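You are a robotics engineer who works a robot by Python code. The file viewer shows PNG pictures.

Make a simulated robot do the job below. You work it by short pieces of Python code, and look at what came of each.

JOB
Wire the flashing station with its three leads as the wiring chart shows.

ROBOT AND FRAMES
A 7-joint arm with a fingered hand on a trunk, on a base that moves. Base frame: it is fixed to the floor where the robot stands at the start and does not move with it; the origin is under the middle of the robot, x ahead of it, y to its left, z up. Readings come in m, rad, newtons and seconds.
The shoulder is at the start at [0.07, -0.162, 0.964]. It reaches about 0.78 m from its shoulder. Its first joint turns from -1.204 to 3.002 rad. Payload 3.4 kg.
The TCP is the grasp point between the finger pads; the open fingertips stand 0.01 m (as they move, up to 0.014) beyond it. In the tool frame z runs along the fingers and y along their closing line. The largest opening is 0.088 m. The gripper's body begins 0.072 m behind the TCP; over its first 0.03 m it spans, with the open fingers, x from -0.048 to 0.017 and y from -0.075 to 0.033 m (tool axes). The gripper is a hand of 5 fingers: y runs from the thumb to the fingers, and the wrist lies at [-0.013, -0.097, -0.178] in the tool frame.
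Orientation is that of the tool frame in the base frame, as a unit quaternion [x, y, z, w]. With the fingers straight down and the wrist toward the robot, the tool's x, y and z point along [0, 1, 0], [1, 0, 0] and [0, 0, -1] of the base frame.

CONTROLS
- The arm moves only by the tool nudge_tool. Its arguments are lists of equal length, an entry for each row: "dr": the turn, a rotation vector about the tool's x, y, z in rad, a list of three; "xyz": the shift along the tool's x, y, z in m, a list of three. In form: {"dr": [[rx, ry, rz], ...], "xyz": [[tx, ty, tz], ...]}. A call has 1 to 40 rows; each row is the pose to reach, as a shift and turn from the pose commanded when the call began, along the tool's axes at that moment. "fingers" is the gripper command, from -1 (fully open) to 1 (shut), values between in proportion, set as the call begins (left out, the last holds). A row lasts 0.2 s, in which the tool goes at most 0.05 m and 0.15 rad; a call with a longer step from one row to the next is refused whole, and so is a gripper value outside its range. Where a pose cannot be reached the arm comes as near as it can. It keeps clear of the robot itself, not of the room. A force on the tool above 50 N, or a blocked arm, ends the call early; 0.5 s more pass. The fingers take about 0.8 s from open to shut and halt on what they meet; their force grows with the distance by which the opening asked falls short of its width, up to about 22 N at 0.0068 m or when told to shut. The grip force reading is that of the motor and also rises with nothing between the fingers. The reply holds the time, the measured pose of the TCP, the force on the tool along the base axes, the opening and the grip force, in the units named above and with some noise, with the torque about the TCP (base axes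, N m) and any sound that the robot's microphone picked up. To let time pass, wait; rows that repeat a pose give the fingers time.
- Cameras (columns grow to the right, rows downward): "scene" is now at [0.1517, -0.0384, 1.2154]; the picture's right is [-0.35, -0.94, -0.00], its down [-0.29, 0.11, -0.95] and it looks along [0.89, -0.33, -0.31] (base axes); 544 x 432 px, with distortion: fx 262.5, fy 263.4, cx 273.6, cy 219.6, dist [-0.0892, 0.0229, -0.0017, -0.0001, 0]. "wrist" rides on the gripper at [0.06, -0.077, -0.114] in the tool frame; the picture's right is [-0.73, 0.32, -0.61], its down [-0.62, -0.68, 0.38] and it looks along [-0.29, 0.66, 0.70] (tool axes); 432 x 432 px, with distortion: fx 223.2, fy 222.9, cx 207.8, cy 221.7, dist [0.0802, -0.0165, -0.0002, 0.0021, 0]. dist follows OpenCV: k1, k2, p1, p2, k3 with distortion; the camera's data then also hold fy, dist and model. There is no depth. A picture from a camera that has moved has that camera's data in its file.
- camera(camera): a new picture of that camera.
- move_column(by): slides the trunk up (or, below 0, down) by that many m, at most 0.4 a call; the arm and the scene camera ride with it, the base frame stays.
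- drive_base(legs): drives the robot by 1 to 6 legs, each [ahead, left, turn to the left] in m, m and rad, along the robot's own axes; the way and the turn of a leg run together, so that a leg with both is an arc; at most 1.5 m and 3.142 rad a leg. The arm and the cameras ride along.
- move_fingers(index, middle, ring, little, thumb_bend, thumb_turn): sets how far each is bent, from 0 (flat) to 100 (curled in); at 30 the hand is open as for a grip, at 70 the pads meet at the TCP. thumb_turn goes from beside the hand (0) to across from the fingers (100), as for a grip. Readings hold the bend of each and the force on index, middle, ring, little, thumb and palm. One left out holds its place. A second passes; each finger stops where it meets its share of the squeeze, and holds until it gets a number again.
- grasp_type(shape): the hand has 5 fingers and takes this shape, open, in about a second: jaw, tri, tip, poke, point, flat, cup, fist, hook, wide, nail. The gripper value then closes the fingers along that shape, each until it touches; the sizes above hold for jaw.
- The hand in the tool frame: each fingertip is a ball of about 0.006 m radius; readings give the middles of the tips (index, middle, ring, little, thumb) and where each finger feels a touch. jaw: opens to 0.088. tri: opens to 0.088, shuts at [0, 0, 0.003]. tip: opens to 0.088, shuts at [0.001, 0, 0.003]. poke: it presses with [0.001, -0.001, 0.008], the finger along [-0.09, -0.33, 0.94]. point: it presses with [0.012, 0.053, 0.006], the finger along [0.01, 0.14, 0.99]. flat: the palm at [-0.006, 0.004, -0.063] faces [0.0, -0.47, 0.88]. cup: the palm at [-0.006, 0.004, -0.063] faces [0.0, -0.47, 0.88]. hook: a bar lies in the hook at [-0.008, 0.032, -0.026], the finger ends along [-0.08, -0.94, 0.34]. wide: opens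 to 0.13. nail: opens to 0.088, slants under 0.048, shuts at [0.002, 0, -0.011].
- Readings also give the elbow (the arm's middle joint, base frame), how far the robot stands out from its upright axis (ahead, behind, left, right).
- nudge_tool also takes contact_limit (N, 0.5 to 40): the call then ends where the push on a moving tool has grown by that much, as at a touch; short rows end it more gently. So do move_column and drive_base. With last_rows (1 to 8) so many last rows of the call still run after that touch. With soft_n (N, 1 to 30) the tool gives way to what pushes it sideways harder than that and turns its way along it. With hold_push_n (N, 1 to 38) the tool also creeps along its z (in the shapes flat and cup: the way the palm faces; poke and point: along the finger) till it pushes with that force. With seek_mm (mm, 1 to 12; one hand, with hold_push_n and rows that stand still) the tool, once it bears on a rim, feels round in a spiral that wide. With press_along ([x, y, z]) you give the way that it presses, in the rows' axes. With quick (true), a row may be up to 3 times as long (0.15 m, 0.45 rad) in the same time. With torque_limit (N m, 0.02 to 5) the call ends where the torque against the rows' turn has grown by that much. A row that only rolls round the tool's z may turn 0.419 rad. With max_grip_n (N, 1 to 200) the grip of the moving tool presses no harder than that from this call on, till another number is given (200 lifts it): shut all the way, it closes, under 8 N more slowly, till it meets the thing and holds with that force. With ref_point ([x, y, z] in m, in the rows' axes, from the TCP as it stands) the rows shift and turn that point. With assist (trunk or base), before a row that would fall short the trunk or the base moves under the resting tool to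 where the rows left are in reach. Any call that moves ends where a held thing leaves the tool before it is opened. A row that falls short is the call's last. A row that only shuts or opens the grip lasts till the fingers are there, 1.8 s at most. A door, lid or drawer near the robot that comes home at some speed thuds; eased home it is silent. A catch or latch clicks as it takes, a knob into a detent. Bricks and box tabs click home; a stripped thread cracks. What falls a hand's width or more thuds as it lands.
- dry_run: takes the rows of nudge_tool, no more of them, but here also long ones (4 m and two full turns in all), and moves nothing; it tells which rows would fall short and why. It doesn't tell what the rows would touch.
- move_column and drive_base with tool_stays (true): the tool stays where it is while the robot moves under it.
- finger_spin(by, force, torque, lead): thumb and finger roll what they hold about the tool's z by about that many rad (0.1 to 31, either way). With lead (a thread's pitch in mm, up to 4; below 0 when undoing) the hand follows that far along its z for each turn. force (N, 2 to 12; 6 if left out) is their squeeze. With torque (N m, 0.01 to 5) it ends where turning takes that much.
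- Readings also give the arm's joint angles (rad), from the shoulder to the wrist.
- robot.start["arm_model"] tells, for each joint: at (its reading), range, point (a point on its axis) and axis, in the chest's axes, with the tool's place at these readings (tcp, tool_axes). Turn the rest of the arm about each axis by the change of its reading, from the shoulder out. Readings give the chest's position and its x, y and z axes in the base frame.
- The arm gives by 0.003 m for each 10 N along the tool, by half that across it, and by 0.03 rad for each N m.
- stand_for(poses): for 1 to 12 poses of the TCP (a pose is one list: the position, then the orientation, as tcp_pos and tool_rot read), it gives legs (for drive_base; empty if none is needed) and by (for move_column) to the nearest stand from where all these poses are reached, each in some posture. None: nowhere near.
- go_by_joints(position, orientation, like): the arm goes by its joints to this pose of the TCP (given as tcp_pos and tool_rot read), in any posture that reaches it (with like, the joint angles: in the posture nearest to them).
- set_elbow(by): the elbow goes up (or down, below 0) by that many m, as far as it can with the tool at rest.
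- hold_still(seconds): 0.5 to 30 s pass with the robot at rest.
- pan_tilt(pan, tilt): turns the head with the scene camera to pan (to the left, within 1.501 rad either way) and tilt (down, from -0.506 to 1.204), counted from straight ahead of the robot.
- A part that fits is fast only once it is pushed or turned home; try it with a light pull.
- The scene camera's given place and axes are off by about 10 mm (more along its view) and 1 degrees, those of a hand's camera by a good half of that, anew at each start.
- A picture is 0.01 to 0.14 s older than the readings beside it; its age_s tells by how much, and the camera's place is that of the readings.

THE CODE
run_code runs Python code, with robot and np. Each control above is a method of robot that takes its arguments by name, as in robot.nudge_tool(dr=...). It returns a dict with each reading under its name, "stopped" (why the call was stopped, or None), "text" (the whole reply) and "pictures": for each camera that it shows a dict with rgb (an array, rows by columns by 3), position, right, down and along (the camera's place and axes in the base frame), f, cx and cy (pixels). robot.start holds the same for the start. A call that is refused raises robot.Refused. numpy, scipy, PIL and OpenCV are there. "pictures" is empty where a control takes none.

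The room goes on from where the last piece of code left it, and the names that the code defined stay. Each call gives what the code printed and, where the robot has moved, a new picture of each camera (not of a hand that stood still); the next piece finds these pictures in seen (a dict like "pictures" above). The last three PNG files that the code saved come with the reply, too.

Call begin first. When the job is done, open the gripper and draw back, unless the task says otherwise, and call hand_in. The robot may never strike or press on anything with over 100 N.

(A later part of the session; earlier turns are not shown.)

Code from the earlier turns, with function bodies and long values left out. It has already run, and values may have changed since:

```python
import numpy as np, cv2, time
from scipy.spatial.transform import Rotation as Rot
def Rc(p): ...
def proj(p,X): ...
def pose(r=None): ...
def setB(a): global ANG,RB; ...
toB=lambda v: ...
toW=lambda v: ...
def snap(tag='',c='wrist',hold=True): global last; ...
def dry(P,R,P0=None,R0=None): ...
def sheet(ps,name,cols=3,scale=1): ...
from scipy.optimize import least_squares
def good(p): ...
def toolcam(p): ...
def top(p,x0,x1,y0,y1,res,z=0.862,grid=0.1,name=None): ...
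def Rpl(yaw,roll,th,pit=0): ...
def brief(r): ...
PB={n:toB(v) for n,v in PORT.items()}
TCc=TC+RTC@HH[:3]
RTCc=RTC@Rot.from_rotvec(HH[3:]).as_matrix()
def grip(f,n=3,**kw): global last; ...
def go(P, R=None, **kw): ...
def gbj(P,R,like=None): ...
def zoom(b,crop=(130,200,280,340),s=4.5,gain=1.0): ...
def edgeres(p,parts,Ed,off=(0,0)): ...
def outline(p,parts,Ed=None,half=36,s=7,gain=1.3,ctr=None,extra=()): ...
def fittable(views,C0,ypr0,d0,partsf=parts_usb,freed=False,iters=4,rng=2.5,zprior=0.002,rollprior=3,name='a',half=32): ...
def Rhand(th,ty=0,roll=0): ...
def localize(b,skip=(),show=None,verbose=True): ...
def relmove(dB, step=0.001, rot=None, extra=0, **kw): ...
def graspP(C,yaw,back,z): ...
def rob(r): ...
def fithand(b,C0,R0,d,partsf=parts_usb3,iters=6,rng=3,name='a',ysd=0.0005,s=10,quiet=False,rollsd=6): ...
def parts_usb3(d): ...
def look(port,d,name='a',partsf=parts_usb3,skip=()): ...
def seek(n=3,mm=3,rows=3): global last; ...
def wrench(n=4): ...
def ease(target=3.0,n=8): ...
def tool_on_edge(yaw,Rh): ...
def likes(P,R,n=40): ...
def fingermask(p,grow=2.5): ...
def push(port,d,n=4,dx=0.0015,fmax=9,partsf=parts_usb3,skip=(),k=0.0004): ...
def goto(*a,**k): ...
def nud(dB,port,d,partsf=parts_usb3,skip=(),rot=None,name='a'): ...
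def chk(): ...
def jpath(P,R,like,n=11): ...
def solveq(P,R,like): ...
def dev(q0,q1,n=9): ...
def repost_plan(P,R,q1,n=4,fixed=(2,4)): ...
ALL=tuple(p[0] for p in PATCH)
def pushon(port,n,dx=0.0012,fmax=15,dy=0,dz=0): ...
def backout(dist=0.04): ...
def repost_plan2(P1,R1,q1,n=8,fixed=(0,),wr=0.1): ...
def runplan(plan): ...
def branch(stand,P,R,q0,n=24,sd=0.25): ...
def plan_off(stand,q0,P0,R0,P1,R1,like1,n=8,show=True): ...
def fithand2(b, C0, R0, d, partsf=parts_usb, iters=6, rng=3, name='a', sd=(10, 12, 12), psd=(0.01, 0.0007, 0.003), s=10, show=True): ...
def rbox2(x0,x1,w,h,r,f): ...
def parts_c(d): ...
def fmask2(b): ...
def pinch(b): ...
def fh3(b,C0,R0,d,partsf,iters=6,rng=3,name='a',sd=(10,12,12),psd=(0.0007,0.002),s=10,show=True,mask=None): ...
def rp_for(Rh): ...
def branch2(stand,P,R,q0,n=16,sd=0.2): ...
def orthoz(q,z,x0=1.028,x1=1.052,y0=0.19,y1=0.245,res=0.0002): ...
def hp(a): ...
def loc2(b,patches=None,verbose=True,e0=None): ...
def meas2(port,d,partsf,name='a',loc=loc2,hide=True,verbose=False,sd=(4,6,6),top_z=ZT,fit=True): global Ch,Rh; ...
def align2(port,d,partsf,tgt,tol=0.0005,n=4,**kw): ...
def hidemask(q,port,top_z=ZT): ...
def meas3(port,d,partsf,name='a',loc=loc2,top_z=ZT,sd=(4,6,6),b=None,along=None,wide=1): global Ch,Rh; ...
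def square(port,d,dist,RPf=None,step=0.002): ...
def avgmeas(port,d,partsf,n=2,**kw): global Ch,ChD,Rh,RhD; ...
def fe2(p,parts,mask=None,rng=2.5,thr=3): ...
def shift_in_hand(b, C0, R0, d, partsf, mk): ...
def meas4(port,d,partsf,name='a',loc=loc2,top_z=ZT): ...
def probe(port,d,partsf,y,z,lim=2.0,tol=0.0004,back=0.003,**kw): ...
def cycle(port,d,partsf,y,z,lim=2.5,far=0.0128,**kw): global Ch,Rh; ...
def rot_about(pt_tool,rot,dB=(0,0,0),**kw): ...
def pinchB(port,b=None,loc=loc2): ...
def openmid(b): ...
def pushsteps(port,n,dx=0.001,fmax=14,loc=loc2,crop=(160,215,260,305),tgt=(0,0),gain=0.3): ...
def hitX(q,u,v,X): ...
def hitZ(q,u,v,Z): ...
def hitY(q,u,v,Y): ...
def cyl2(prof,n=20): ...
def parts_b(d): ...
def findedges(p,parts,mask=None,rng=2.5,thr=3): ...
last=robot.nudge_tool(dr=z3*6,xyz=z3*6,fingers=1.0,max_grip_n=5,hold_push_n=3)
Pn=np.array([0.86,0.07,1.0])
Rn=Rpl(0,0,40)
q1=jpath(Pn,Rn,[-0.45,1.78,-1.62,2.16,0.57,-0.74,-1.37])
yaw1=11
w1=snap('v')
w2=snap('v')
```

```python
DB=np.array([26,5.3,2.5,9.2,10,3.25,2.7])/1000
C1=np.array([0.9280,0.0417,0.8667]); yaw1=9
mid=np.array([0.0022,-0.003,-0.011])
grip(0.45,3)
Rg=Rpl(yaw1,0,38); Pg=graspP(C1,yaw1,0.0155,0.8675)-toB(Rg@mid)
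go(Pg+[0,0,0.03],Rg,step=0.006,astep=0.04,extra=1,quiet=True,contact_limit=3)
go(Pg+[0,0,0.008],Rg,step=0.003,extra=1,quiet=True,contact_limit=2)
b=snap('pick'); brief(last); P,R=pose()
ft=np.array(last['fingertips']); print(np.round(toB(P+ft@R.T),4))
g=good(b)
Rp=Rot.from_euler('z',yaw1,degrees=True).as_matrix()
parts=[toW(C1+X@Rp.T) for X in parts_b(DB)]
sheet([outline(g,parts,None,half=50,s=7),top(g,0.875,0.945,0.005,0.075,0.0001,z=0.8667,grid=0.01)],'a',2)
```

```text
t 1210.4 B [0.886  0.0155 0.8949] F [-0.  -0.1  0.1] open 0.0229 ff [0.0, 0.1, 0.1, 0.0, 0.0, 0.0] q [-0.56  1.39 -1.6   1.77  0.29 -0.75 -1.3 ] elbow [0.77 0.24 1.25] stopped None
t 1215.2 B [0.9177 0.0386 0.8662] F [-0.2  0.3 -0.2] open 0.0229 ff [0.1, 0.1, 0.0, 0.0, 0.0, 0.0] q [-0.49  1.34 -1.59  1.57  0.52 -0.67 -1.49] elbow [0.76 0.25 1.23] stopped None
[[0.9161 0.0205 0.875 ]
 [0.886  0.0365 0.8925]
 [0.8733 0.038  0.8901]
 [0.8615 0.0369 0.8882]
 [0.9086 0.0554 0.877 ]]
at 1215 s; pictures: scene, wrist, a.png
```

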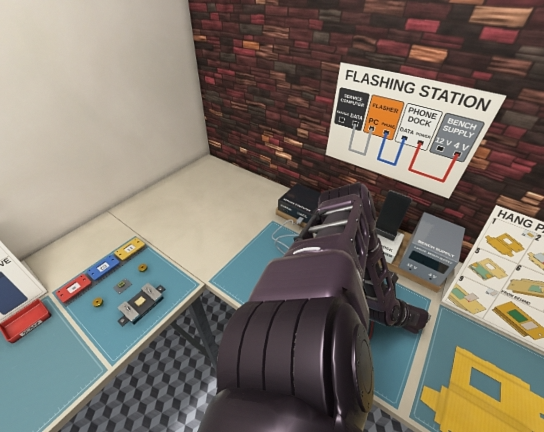

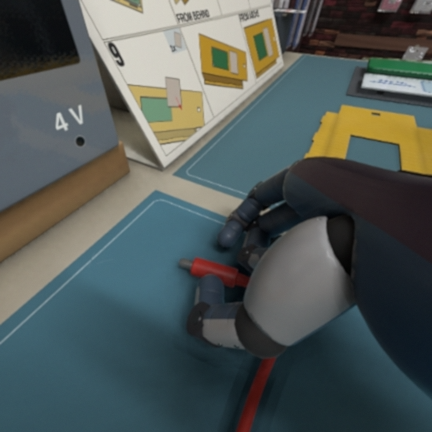

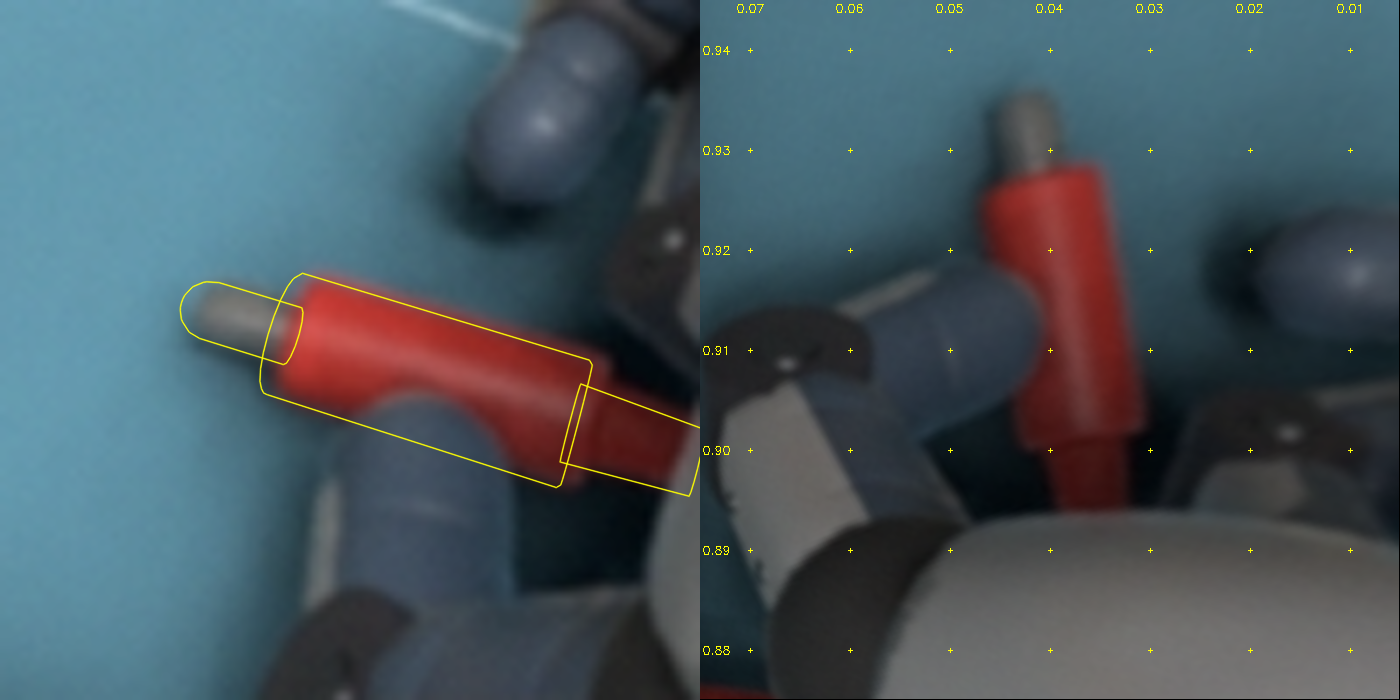

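```python
relmove([-0.0012,0,0],step=0.002,quiet=True)
grip(0.62,3); P,R=pose(); ft=np.array(last['fingertips']); print(np.round(toB(P+ft[[0,4]]@R.T),4),ft[[0,4]])
relmove([0,0,-0.013],step=0.001,contact_limit=1.5,quiet=True); brief(last)
b0=snap('g'); P,R=pose(); ft=np.array(last['fingertips']); print(np.round(toB(P+ft[[0,4]]@R.T),4),ft[[0,4]], last['finger forces'])
sheet([zoom(b0,(150,200,290,340),5,1.3)],'a',1)
```

```text
t 1216.7 B [0.9179 0.0367 0.8663] F [-0.1 -0.   0. ] open 0.016 ff [0.1, 0.0, 0.0, 0.0, 0.1, 0.1] q [-0.48  1.34 -1.59  1.57  0.52 -0.67 -1.49] elbow [0.77 0.24 1.23] stopped None
[[0.916  0.0216 0.8766]
 [0.91   0.0498 0.877 ]] [[ 0.003   0.0146 -0.0107]
 [ 0.0021 -0.0142 -0.012 ]]
t 1219.0 B [0.9175 0.0379 0.8595] F [-0.2 -0.3 -0.3] open 0.0172 ff [0.0, 0.0, 0.1, 0.3, 0.0, 0.1] q [-0.48  1.32 -1.59  1.54  0.54 -0.66 -1.51] elbow [0.76 0.24 1.22] stopped stopped in row 9: the force on the tool changed by as much as was asked; the commanded pose now lies on the row's line, as far along as the tool got
   >> stopped in row 9: the force on the tool changed by as much as was asked; the commanded pose now lies on the row's line, as far along as the tool got
[[0.915  0.0229 0.8687]
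 [0.9102 0.0522 0.8705]] [[ 0.0017  0.0145 -0.0103]
 [ 0.0028 -0.0152 -0.0118]] [0.0, 0.0, 0.0, 0.3, 0.0, 0.0]
at 1220 s; pictures: scene, wrist, a.png
```

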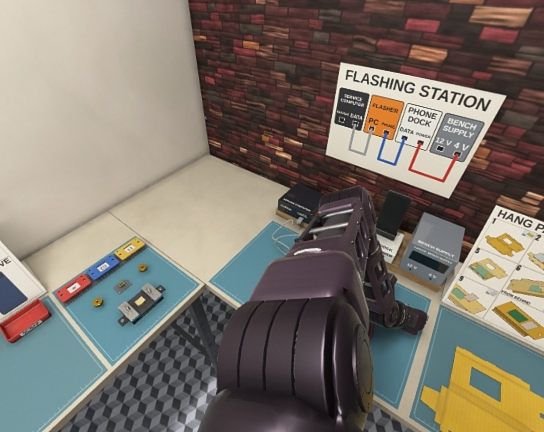

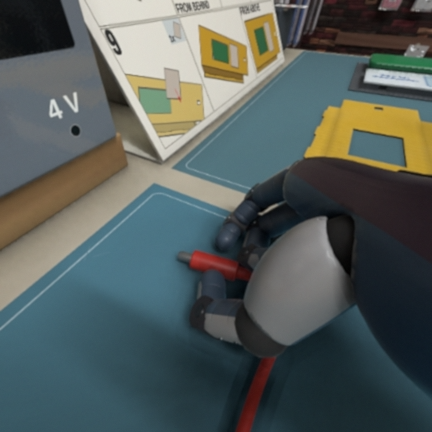

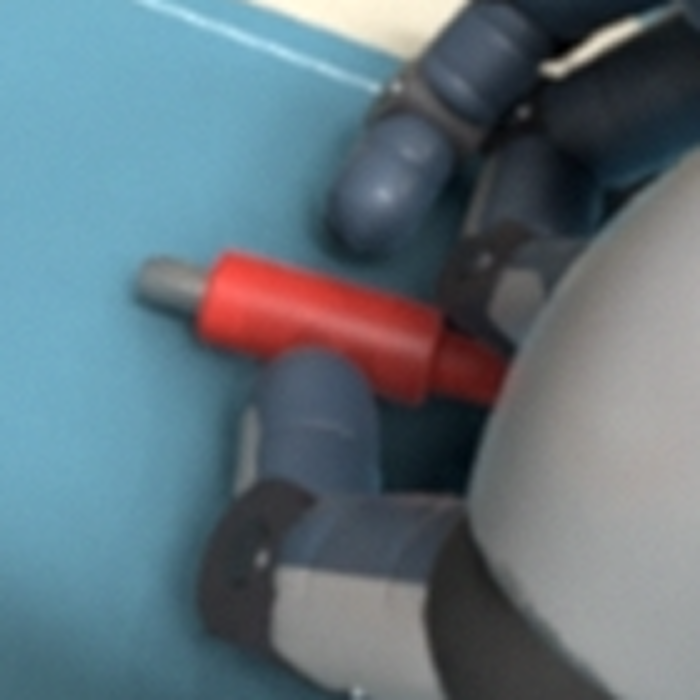

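```python
relmove([0,0,0.002],step=0.002,quiet=True)
mid=np.array([0.0025,-0.0003,-0.011])
Rg=Rpl(yaw1,-3,33); Pg=np.array([0.9115,0.0382,0.871])-toB(Rg@mid)
go(Pg,Rg,step=0.002,astep=0.02,quiet=True,extra=1)
relmove([0,0,-0.006],step=0.0007,contact_limit=1.8,quiet=True); brief(last)
b0=snap('g'); P,R=pose(); ft=np.array(last['fingertips']); print(np.round(toB(P+ft[[0,4]]@R.T),4),ft[[0,4]], last['finger forces'],toB(last['mean force']))
sheet([zoom(b0,(150,200,290,340),5,1.3)],'a',1)
```

```text
t 1224.2 B [0.914  0.0386 0.8578] F [-0.1  0.1  0.9] open 0.0172 ff [0.0, 0.0, 0.0, 0.0, 1.4, 0.0] q [-0.45  1.34 -1.62  1.53  0.64 -0.59 -1.68] elbow [0.76 0.25 1.23] stopped stopped in row 9: the force on the tool changed by as much as was asked; the commanded pose now lies on the row's line, as far along as the tool got
   >> touch: [-, -, -, -, [-0.0019, -0.0173, -0.0054]]
   >> stopped in row 9: the force on the tool changed by as much as was asked; the commanded pose now lies on the row's line, as far along as the tool got
[[0.9122 0.0244 0.8679]
 [0.9079 0.0527 0.8678]] [[ 0.0017  0.0145 -0.0103]
 [ 0.0025 -0.0141 -0.0113]] [0.0, 0.1, 0.0, 0.1, 3.1, 0.0] [-0.186  -0.4987  2.55  ]
at 1225 s; pictures: scene, wrist, a.png
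```

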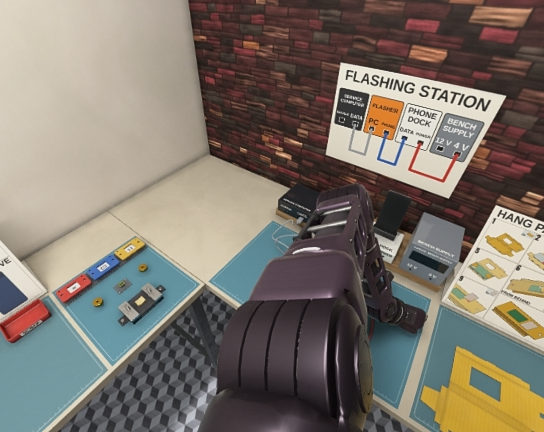

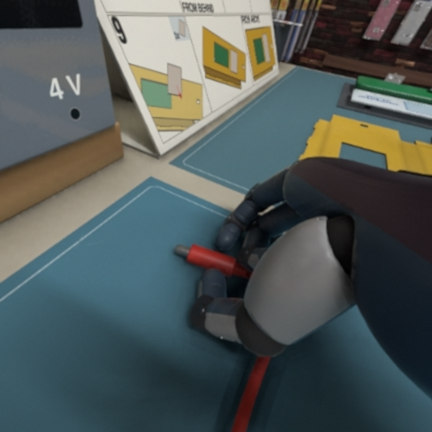

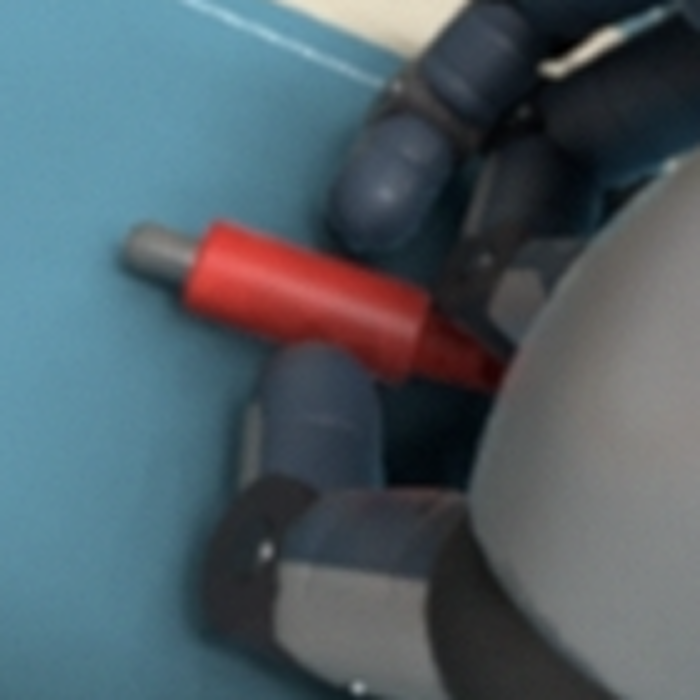

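```python
def hullsamples(p,X,sp=1.5):
    uv=proj(p,X); hi=cv2.convexHull(uv.astype(np.float32),returnPoints=False)[:,0]; c=uv[hi].mean(0); out=[]
    for i,j in zip(hi,np.roll(hi,-1)):
        e=uv[j]-uv[i]; Ln=np.linalg.norm(e)
        if Ln<0.8: continue
        n=np.array([e[1],-e[0]])/Ln
        if n@(uv[i]-c)<0: n=-n
        k=max(1,int(Ln/sp))
        for t in (np.arange(k)+.5)/k: out.append((i,j,t,*n,*(uv[i]+t*e)))
    return np.array(out)
relmove([0,0,0.0003],step=0.002,quiet=True)
grip(1.0,6,max_grip_n=5); b1=snap('g'); print(last['fingertips'][0],last['fingertips'][4])
relmove([0,0,0.02],step=0.003,quiet=True)
grip(1.0,3,max_grip_n=7)
b2=snap('g'); brief(last); print(last['fingertips'][0],last['fingertips'][4])
Rh=Rhand(33); Ch=pinch(b2)+Rh[:,0]*0.017
Ch,Rh,sc=fh3(b2,Ch,Rh,DB,parts_b,name='b')
sheet([zoom(b,(150,200,290,340),4.5,1.3) for b in (b1,b2)],'a',2)
```

```text
t 1227.4 B [0.9146 0.0385 0.8568] F [-0. -0.  1.] open 0.0073 ff [2.2, 0.0, 0.1, 0.1, 2.2, 0.0] q [-0.45  1.34 -1.62  1.52  0.65 -0.59 -1.68] elbow [0.76 0.25 1.23] stopped None
   >> touch: [[0.0022, 0.0025, -0.0104], -, -, -, [0.0013, -0.0065, -0.011]]
[0.0033, 0.0063, -0.0112] [0.0019, -0.0117, -0.0119]
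t 1230.4 B [0.9157 0.0381 0.876 ] F [-0.   0.2 -0.1] open 0.0073 ff [2.1, 0.1, 0.1, 0.0, 2.1, 0.0] q [-0.47  1.39 -1.62  1.6   0.59 -0.6  -1.62] elbow [0.77 0.25 1.24] stopped None
   >> touch: [[0.0017, 0.0029, -0.0107], -, -, -, [0.0008, -0.0079, -0.0109]]
t 1230.9 B [0.9157 0.0379 0.8762] F [-0.   0.3 -0.4] open 0.0073 ff [2.1, 0.0, 0.1, 0.1, 2.2, 0.1] q [-0.47  1.39 -1.62  1.6   0.59 -0.6  -1.62] elbow [0.77 0.25 1.24] stopped None
   >> touch: [[0.0019, 0.0033, -0.0096], -, -, -, [0.0012, -0.0061, -0.0104]]
[0.0033, 0.0063, -0.0112] [0.0019, -0.0117, -0.0119]
C [16.1 -7.  -6.3] th 15.5 ty -13.5 wide [ 0.28  0.08 -0.96] pinch [-15.6   1.5   0.3] sd [0.3 0.7 1.1 7.4 3.1 2. ] rms 0.51 n 82 score 52.4
at 1231 s; pictures: scene, wrist, b.png, a.png
```

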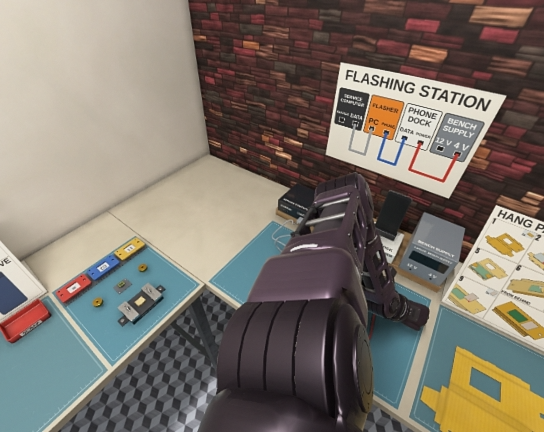

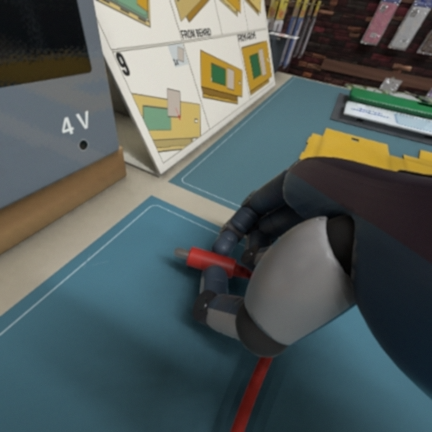

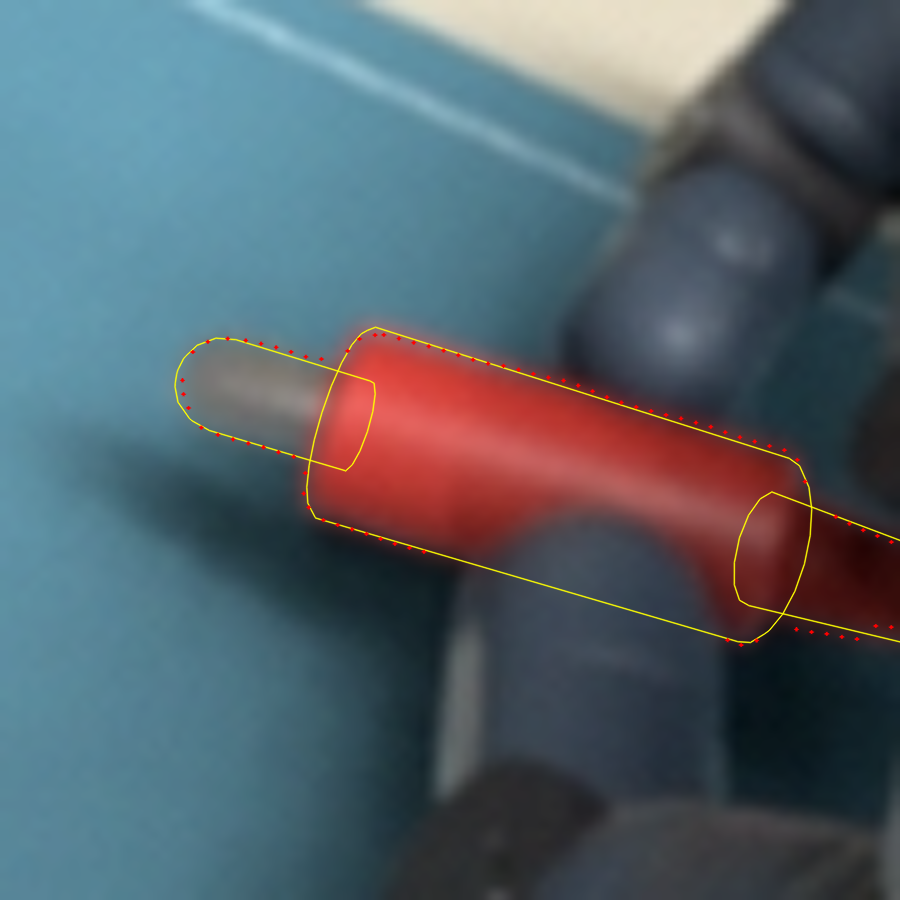

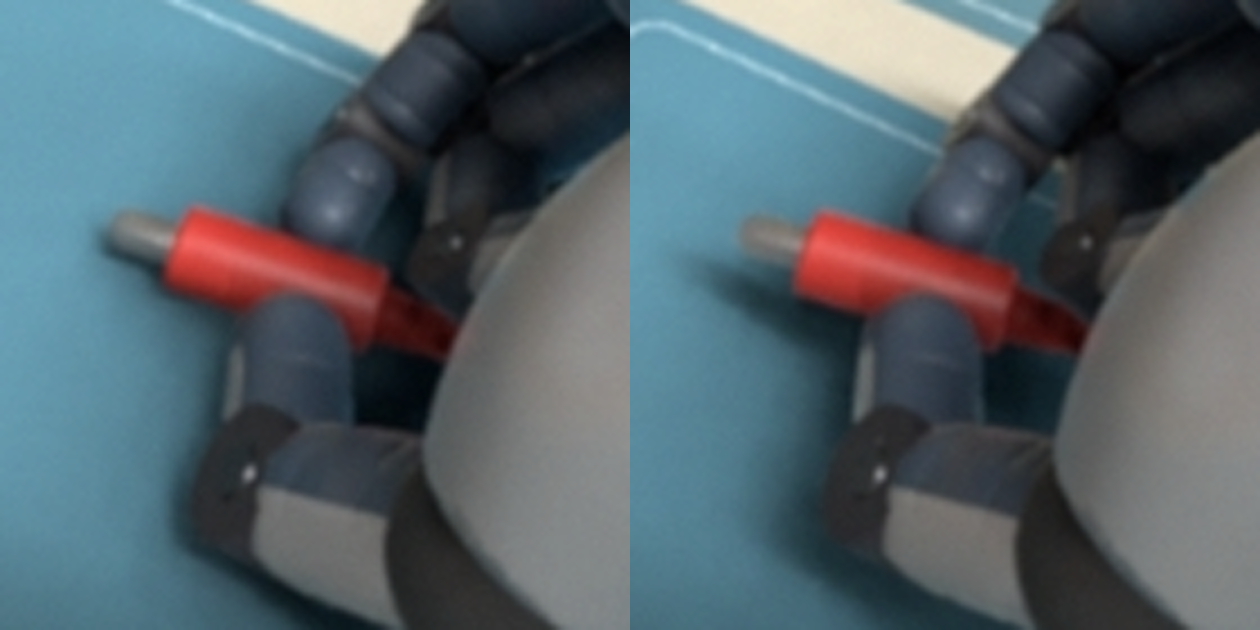

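```python
relmove([0,0,-0.017],step=0.003,quiet=True,contact_limit=2)
relmove([0,0,-0.005],step=0.0007,quiet=True,contact_limit=1.8); brief(last)
grip(0.65,3,max_grip_n=200)
b0=snap('g'); P,R=pose(); ft=np.array(last['fingertips']); print(np.round(toB(P+ft[[0,4]]@R.T),4),toB(last['mean force']))
grip(1.0,6,max_grip_n=8); b1=snap('g'); brief(last); print(last['fingertips'][0],last['fingertips'][4],last['grip_force'])
sheet([zoom(b,(150,200,290,340),4.5,1.3) for b in (b0,b1)],'a',2)
```

```text
t 1234.7 B [0.9143 0.0367 0.8565] F [0.3 0.8 0.9] open 0.0064 ff [2.9, 0.0, 0.0, 0.0, 3.5, 0.1] q [-0.45  1.34 -1.62  1.53  0.64 -0.59 -1.68] elbow [0.76 0.25 1.23] stopped stopped in row 8: the force on the tool changed by as much as was asked; the commanded pose now lies on the row's line, as far along as the tool got
   >> touch: [[0.0022, 0.0024, -0.0093], -, -, -, [0.0007, -0.008, -0.0098]]
   >> stopped in row 8: the force on the tool changed by as much as was asked; the commanded pose now lies on the row's line, as far along as the tool got
t 1236.0 B [0.9143 0.0363 0.8565] F [-0.1 -0.2  1.6] open 0.0161 ff [0.1, 0.0, 0.1, 0.0, 1.9, 0.0] q [-0.45  1.34 -1.62  1.53  0.64 -0.59 -1.68] elbow [0.76 0.25 1.23] stopped None
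   >> touch: [-, -, -, -, [-0.002, -0.0173, -0.0052]]
[[0.9132 0.022  0.8668]
 [0.9083 0.0503 0.8661]] [ 0.106  -0.7728  1.84  ]
t 1238.5 B [0.9145 0.0366 0.8563] F [-0.1 -0.1  1.3] open 0.0064 ff [3.1, 0.1, 0.0, 0.1, 3.4, 0.1] q [-0.45  1.33 -1.62  1.52  0.64 -0.59 -1.68] elbow [0.76 0.25 1.23] stopped None
   >> touch: [[0.0033, 0.0029, -0.0103], -, -, -, [0.0009, -0.0076, -0.0108]]
t 1239.0 B [0.9145 0.0366 0.8563] F [-0.4  0.1  0.8] open 0.0064 ff [3.1, 0.1, 0.0, 0.0, 3.5, 0.1] q [-0.45  1.33 -1.62  1.52  0.64 -0.59 -1.68] elbow [0.76 0.25 1.23] stopped None
   >> touch: [[0.003, 0.0033, -0.0096], -, -, -, [0.0005, -0.0081, -0.01]]
[0.0029, 0.0069, -0.0103] [0.0022, -0.0121, -0.0116] 3.6
at 1239 s; pictures: scene, wrist, a.png
```

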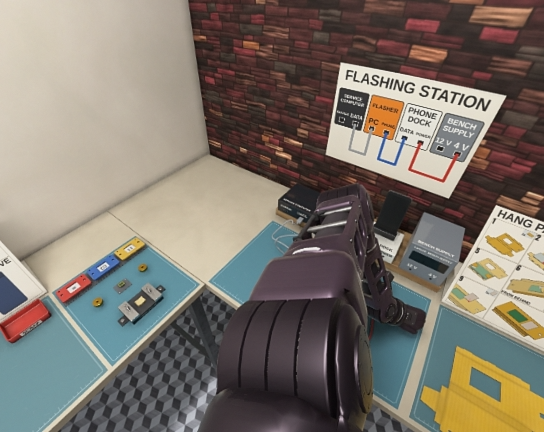

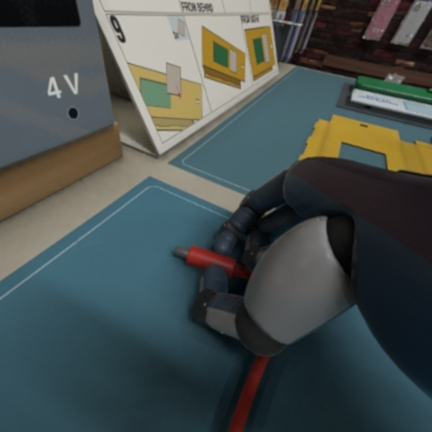

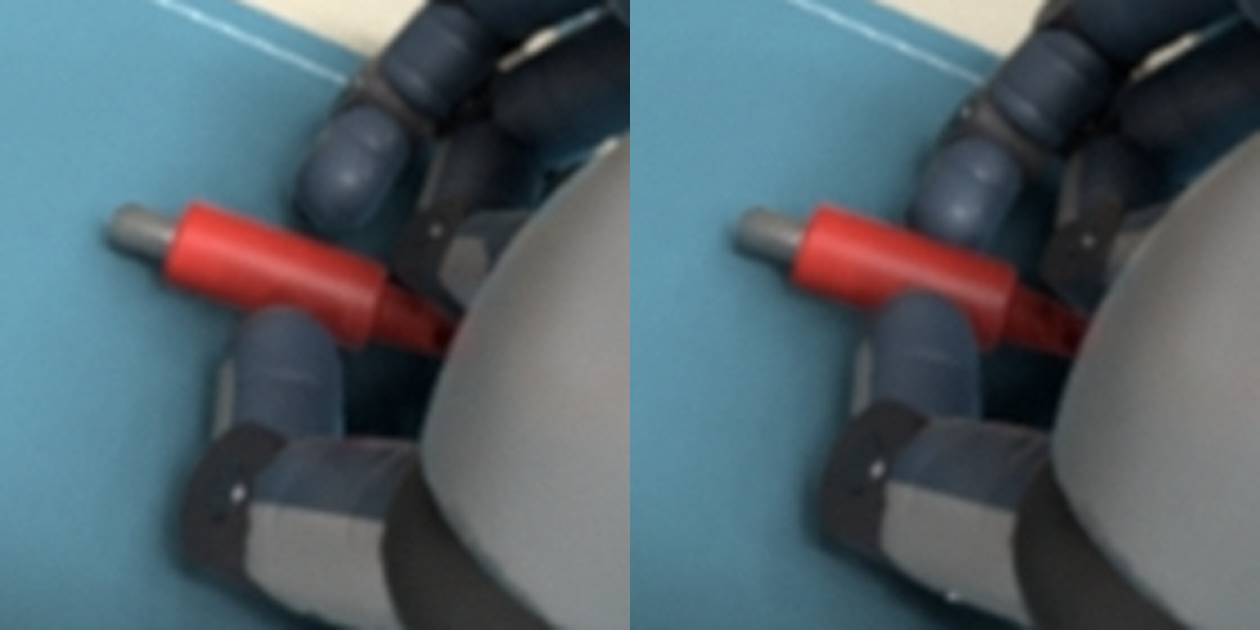

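```python
bs=[]
for mg in (10,13):
    grip(1.0,5,max_grip_n=mg); b=snap('g'); print(last['finger forces'],last['fingertips'][0],last['fingertips'][4],last['grip_force'],last['bend']); bs.append(b)
sheet([zoom(b,(150,200,290,340),4.5,1.3) for b in bs],'a',2)
```

```text
t 1240.1 B [0.9145 0.0366 0.8565] F [ 0.1 -0.1  1.2] open 0.0056 ff [4.3, 0.0, 0.0, 0.0, 4.6, 0.1] q [-0.45  1.34 -1.62  1.53  0.64 -0.59 -1.68] elbow [0.76 0.25 1.23] stopped None
   >> touch: [[0.0026, 0.0035, -0.0102], -, -, -, [0.0008, -0.0083, -0.0103]]
[4.2, 0.1, 0.0, 0.0, 4.6, 0.1] [0.0029, 0.0069, -0.0103] [0.0022, -0.0121, -0.0116] 4.6 [75.0, 99.0, 100.0, 100.0, 50.0, 100.0]
t 1241.7 B [0.9145 0.0366 0.8565] F [-0.  -0.2  1.7] open 0.0053 ff [5.3, 0.0, 0.1, 0.0, 5.1, 0.0] q [-0.45  1.34 -1.62  1.53  0.64 -0.59 -1.68] elbow [0.76 0.25 1.23] stopped None
   >> touch: [[0.0022, 0.0031, -0.0087], -, -, -, [0.0006, -0.007, -0.01]]
[5.4, 0.0, 0.0, 0.0, 5.0, 0.1] [0.0029, 0.0069, -0.0103] [0.0022, -0.0121, -0.0116] 5.9 [75.0, 100.0, 100.0, 100.0, 50.0, 100.0]
at 1242 s; pictures: scene, wrist, a.png
```

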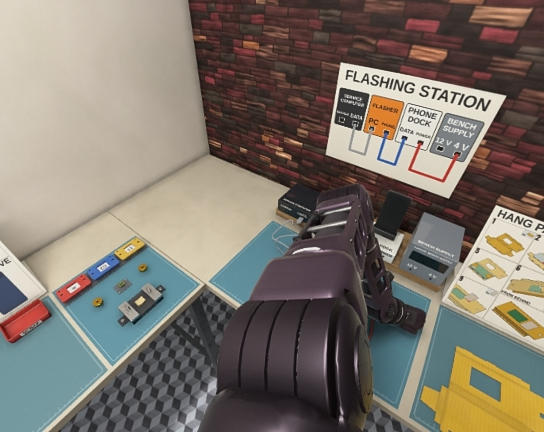

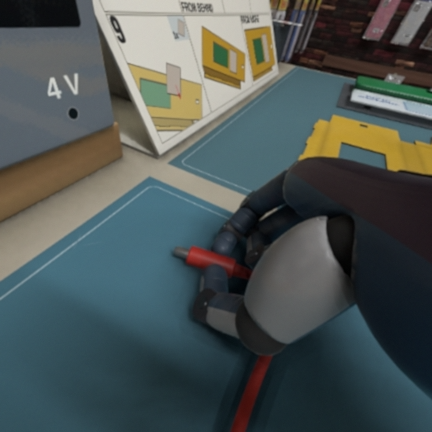

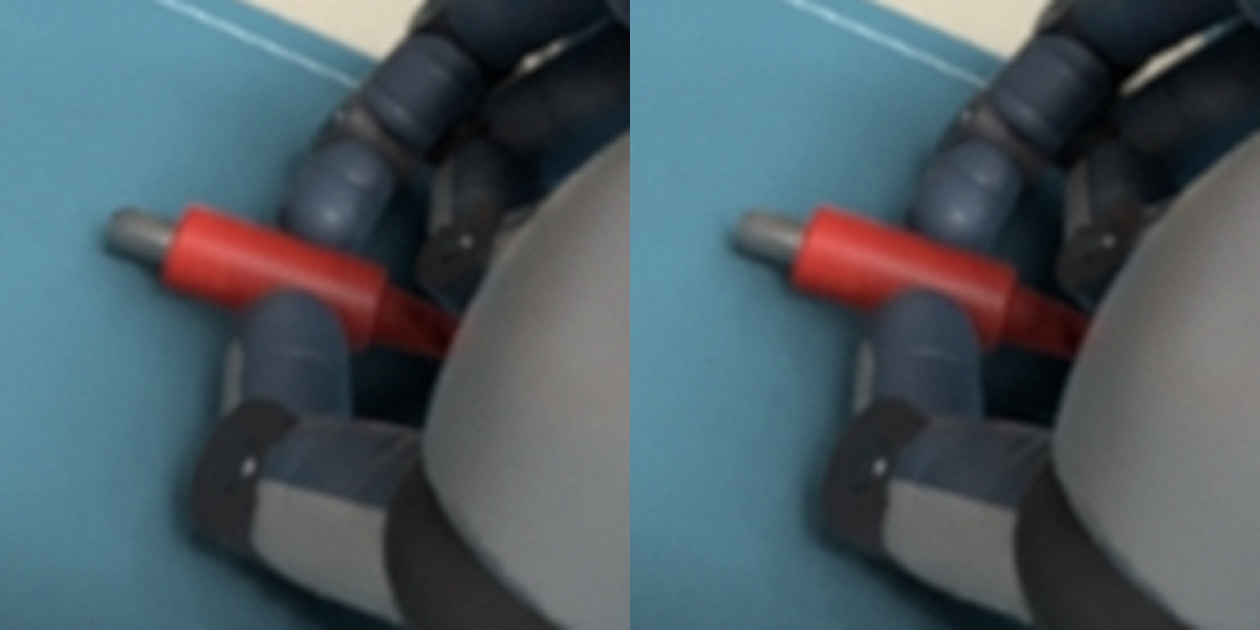

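```python
grip(1.0,5,max_grip_n=18); bf=snap('flat'); print(last['finger forces'],last['fingertips'][0],last['fingertips'][4],last['grip_force'],last['bend'])
bf2=snap('flat')
def parts_b2(d):
    L,r,rt,Lt,Lb,rb0,rb1=d
    tip=[(-0.001,rt)]+[(Lt-rt+rt*np.sin(a),rt*np.cos(a)) for a in np.radians([0,30,55,80])]
    return [cyl2([(-L,r-0.0002),(-L+0.0002,r),(-0.0002,r),(0,r-0.0002)]),cyl2(tip,14),cyl2([(-L-0.003,rb0-0.0002),(-L+0.0005,rb0)],14)]
def fitflat(b,C0,yaw0,d,freed=False,name='a',zc=0.8667):
    g=good(b); m=fmask2(b); x=np.r_[C0[:2],yaw0/1000,d[:4]]
    def mk(x):
        R=Rot.from_euler('z',x[2]*1000,degrees=True).as_matrix(); return [toW(np.r_[x[:2],zc]+X@R.T) for X in parts_b2(np.r_[x[3:7],d[4:]])]
    for it in range(5):
        Ed=fe2(g,mk(x),m,2.5 if it<2 else 1.75)
        x=least_squares(lambda x:np.r_[edgeres(g,mk(x),Ed)/0.4,(x[3:7]-d[:4])/(0.001 if freed else 1e-5)],x,x_scale=0.001,loss='soft_l1').x
    P,R=g['position']-Rc(g)@RTCc.T@TCc,Rc(g)@RTCc.T
    Cw=toW(np.r_[x[:2],zc]); aw=toW([np.cos(np.radians(x[2]*1000)),np.sin(np.radians(x[2]*1000)),0])
    Ct=R.T@(Cw-P); at=R.T@aw
    print('C',x[:2],'yaw',x[2]*1000,'dims',x[3:]*1000,'Ch',Ct*1000,'th',np.degrees(np.arctan2(at[2],at[0])),'ty',np.degrees(np.arcsin(at[1])),'rms',np.sqrt(np.mean(edgeres(g,mk(x),Ed)**2)))
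    return Ct,at,outline(g,mk(x),Ed,half=38,s=9),x
o=[fitflat(b,np.array([0.927,0.041]),12,DB,freed=True) for b in (bf,bf2)]
sheet([k[2] for k in o],'a',2); print(pinch(bf)*1000)
```

```text
t 1243.3 B [0.9145 0.0366 0.8564] F [-0.1 -0.   1.5] open 0.0053 ff [7.4, 0.1, 0.0, 0.0, 7.2, 0.0] q [-0.45  1.34 -1.62  1.53  0.64 -0.59 -1.68] elbow [0.76 0.25 1.23] stopped None
   >> touch: [[0.0031, 0.0023, -0.0092], -, -, -, [0.0014, -0.007, -0.0101]]
[7.4, 0.1, 0.1, 0.0, 7.2, 0.1] [0.0029, 0.0069, -0.0103] [0.0017, -0.0115, -0.0116] 7.2 [75.0, 100.0, 100.0, 100.0, 50.0, 100.0]
C [0.9259 0.0425] yaw 10.190299649747852 dims [25.8223  5.2503  2.4784  9.2786] Ch [15.1166 -3.4937 -2.0583] th 33.07563830739764 ty -1.1962984333453421 rms 0.32605369843669846
C [0.9259 0.0425] yaw 10.166155520617004 dims [25.7807  5.27    2.4551  9.2685] Ch [15.1096 -3.5013 -2.0633] th 33.07684129106448 ty -1.172184279411316 rms 0.338601021241577
[  2.39  -2.09 -10.05]
at 1244 s; pictures: scene, wrist, a.png
```

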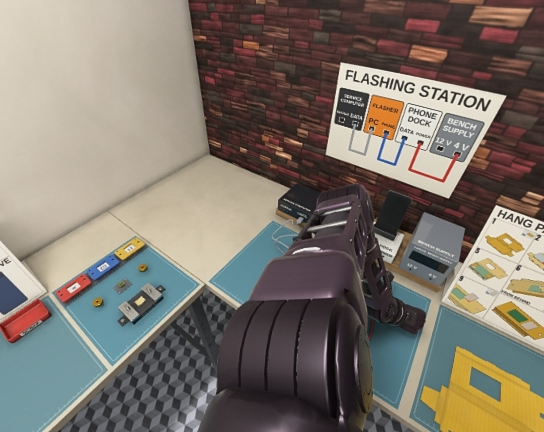

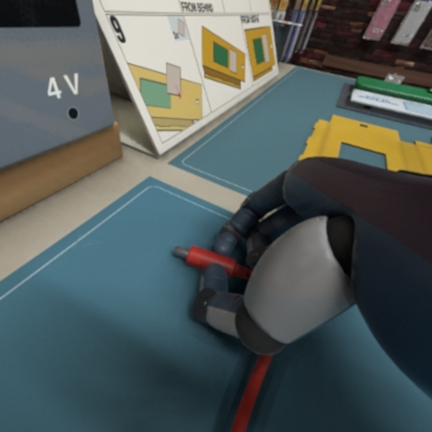

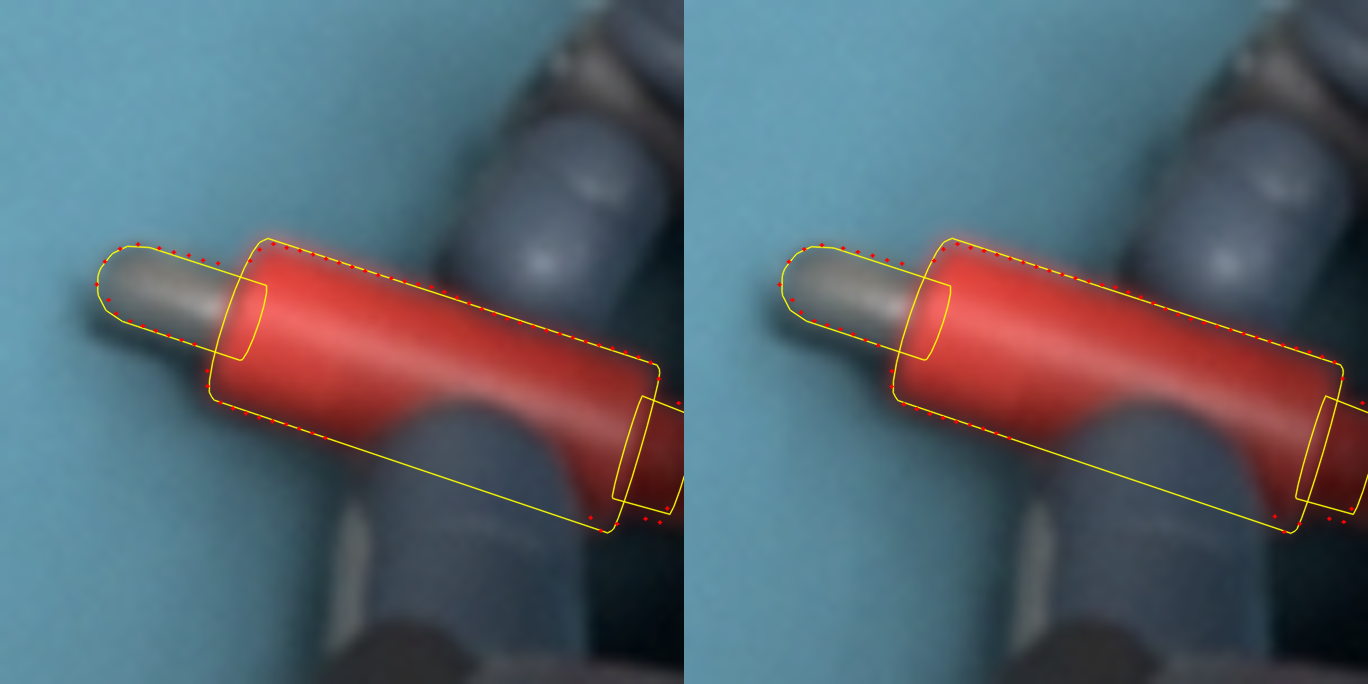

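```python
DB=np.array([25.8,5.26,2.47,9.27,10,3.25,2.7])/1000
Ch0=o[0][0].copy(); a0=o[0][1].copy()
def Rax(a):
    a=a/np.linalg.norm(a); y=np.array([0,-1.,0]); y=y-a*(a@y); y/=np.linalg.norm(y); return np.c_[a,y,np.cross(a,y)]
Rh0=Rax(a0); Ch,Rh=Ch0.copy(),Rh0.copy()
print(np.round(Rh0,2),np.round(Rhand(33),2))
def inhand(b,C0,R0,mask=None,free=False,sdv=2.0,rng=3):
    # shift across the view ray and along the plug, turn about the ray; turn in depth held by a prior
    tc=toolcam(b); m=fmask2(b); 
    if mask is not None: m=m|mask
    pv=C0-R0[:,0]*0.015; v=pv-TCc; v/=np.linalg.norm(v); e1=R0[:,0]-v*(v@R0[:,0]); e1/=np.linalg.norm(e1); e2=np.cross(v,e1)
    PP=parts_b2(DB)
    def po(x):
        dR=Rot.from_rotvec((v*x[2]+e2*x[3])*50).as_matrix(); return pv+e1*x[0]+e2*x[1]+dR@(C0-pv),dR@R0
    def mk(x): C_,R_=po(x); return [C_+X@R_.T for X in PP]
    x=np.zeros(4)
    for it in range(6):
        Ed=fe2(tc,mk(x),m,rng if it<3 else 1.75)
        x=least_squares(lambda x:np.r_[edgeres(tc,mk(x),Ed)/0.4,np.degrees(x[3]*50)/(sdv if free else 0.01),x[:2]/0.003],x,x_scale=0.001,loss='soft_l1').x
    e=edgeres(tc,mk(x),Ed); C_,R_=po(x)
    return C_,R_,np.r_[x[:2]*1000,np.degrees(x[2:]*50),np.sqrt(np.mean(e**2)),len(e)],outline(tc,mk(x),Ed,half=38,s=9)
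print(inhand(bf,Ch0,Rh0)[2],inhand(bf,Ch0,Rh0,free=True,sdv=20)[2])
relmove([0,0,0.02],step=0.003,quiet=True)
b2=snap('g'); brief(last)
k=inhand(b2,Ch0,Rh0); k2=inhand(b2,Ch0,Rh0,free=True,sdv=20); print(k[2],k2[2]); sheet([k[3],k2[3]],'a',2)
```

```text
[[ 0.84 -0.02  0.55]
 [-0.02 -1.    0.  ]
 [ 0.55 -0.01 -0.84]] [[ 0.84  0.    0.54]
 [ 0.   -1.    0.  ]
 [ 0.54  0.   -0.84]]
[-0.018  -0.0087  0.029  -0.      0.3173 71.    ] [-0.0192 -0.0091  0.0326 -0.1771  0.3171 71.    ]
t 1246.5 B [0.9156 0.0378 0.8772] F [-0.2 -0.3  0.4] open 0.0052 ff [6.8, 0.0, 0.0, 0.1, 6.7, 0.0] q [-0.47  1.39 -1.62  1.6   0.59 -0.59 -1.62] elbow [0.76 0.25 1.24] stopped None
   >> touch: [[0.0026, 0.0029, -0.0091], -, -, -, [0.0018, -0.0071, -0.0095]]
[-0.0168 -0.2416  0.4699  0.0001  0.3686 71.    ] [-0.0276 -0.2335  0.3649  3.9931  0.4265 71.    ]
at 1247 s; pictures: scene, wrist, a.png
```

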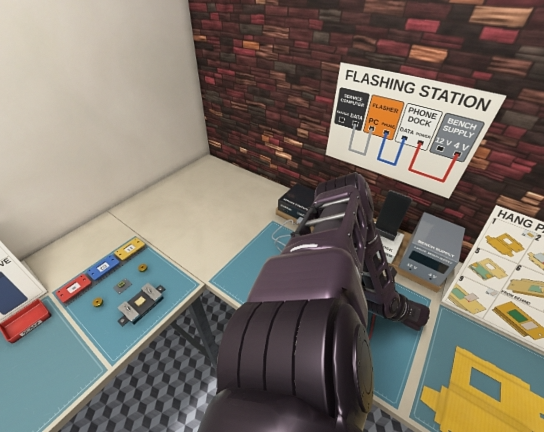

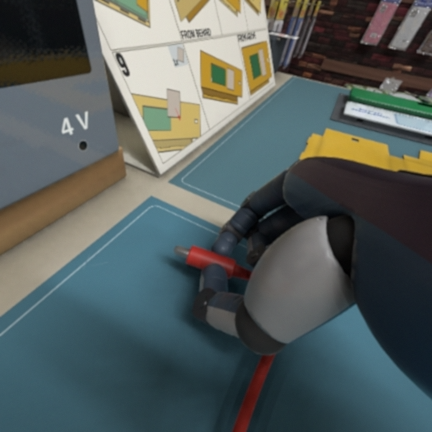

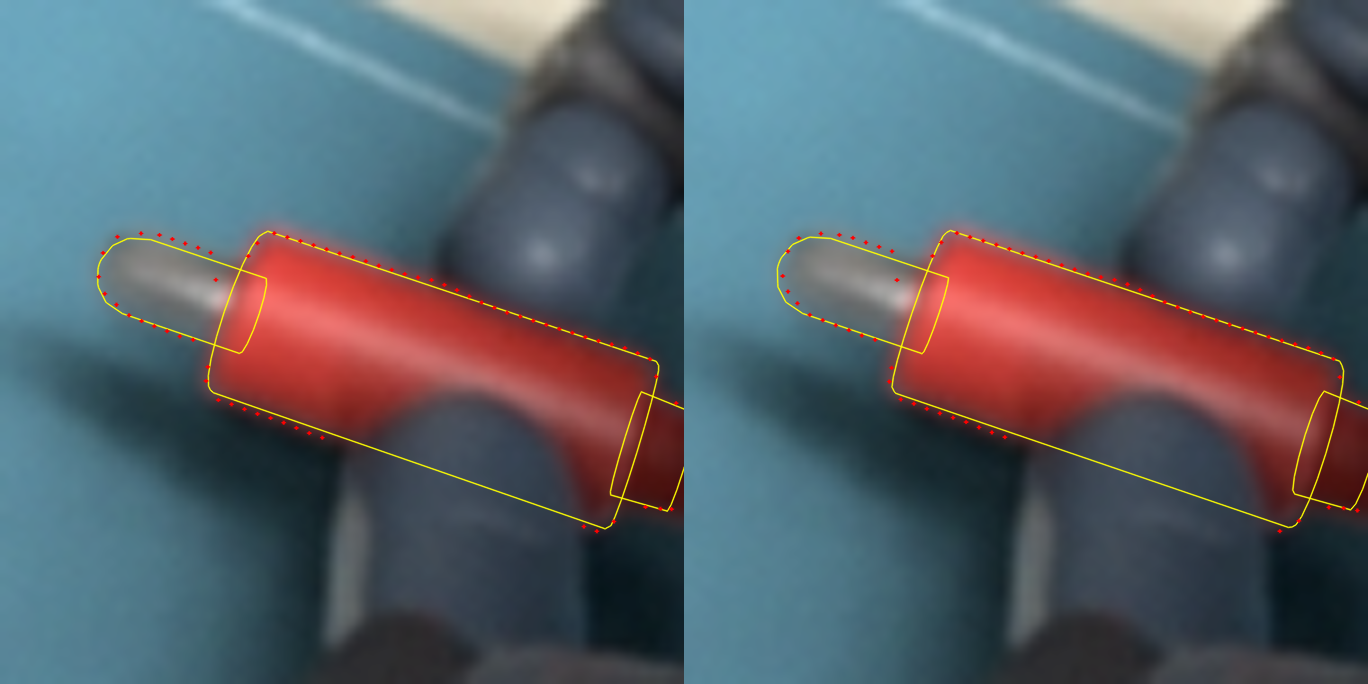

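```python
def RProll(ro): return Rot.from_euler('x',ro,degrees=True).as_matrix()
def tf(tipB,C_,R_,ro,pit=0,yw=0):
    R=RB@Rot.from_euler('ZYX',[yw,-pit,ro],degrees=True).as_matrix()@R_.T
    return np.array(tipB)-toB(R@(C_+R_[:,0]*DB[3])),R
Ch,Rh=k[0],k[1]
P_,R_=tf(PB['v4']+[-0.04,0,0],Ch,Rh,22); print(P_,np.round(toB(R_.T).T,2),np.round(toB(Rpl(0,22,33).T).T,2))
print(dry(toW(P_),R_)[:100])
P2,R2=tf(PB['v4']+[0.009,0,0],Ch,Rh,22); print('cam at home',P2+toB(R2@TCc))
relmove([0,0,0.02],step=0.005,quiet=True)
go(P_,R_,step=0.005,astep=0.025,quiet=True,extra=2,contact_limit=3); b=snap('a'); brief(last)
locv=lambda b,verbose=True: localize(b,skip=[n for n in ALL if n[0]!='v'],verbose=verbose)
P,R,q=locv(b)
k=inhand(b,Ch0,Rh0); print(k[2]); print('tip-port',(toB(P+R@(k[0]+k[1][:,0]*DB[3]))-PB['v4'])*1000)
ring=lambda c,r=0.003:toW([c+[0,r*np.cos(t),r*np.sin(t)] for t in np.linspace(0,6.28,16)])
sheet([k[3],outline(q,[],None,half=38,s=9,extra=[ring(PB['v4'])],ctr=toW(PB['v4']))],'a',2)
```

```text
[0.9659 0.0156 0.8959] [[ 0.84 -0.01  0.54]
 [-0.21 -0.93  0.31]
 [ 0.5  -0.37 -0.78]] [[ 0.84  0.    0.54]
 [-0.2  -0.93  0.31]
 [ 0.5  -0.37 -0.78]]
every row is in reach
fingertips at the last pose, as now bent (base frame): [[0.697, -0.664, 0.902]
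cam at home [1.0075 0.0382 1.0305]
t 1252.9 B [0.9665 0.016  0.8956] F [-0.1  0.1 -0.2] open 0.005 ff [6.9, 0.1, 0.1, 0.0, 6.7, 0.0] q [-0.92  1.35 -1.42  1.4  -0.72 -0.43 -0.1 ] elbow [0.78 0.22 1.26] stopped None
   >> touch: [[0.0013, 0.0033, -0.0092], -, -, -, [0.0014, -0.0073, -0.0093]]
feat [('v12', [0.4, 3.6], 0.96), ('v4', [0.8, 1.8], 0.74), ('v4L', [0.4, 2.4], 0.9)] shift B [ 1.0599 -1.0463 -0.2445] left [-0.1 -0.2 -0.2  0.3  0.2 -0.1]
[-0.1113 -0.6022  1.4696  0.      0.7382 69.    ]
tip-port [-37.5133  -2.0333   0.2253]
at 1253 s; pictures: scene, wrist, a.png
```

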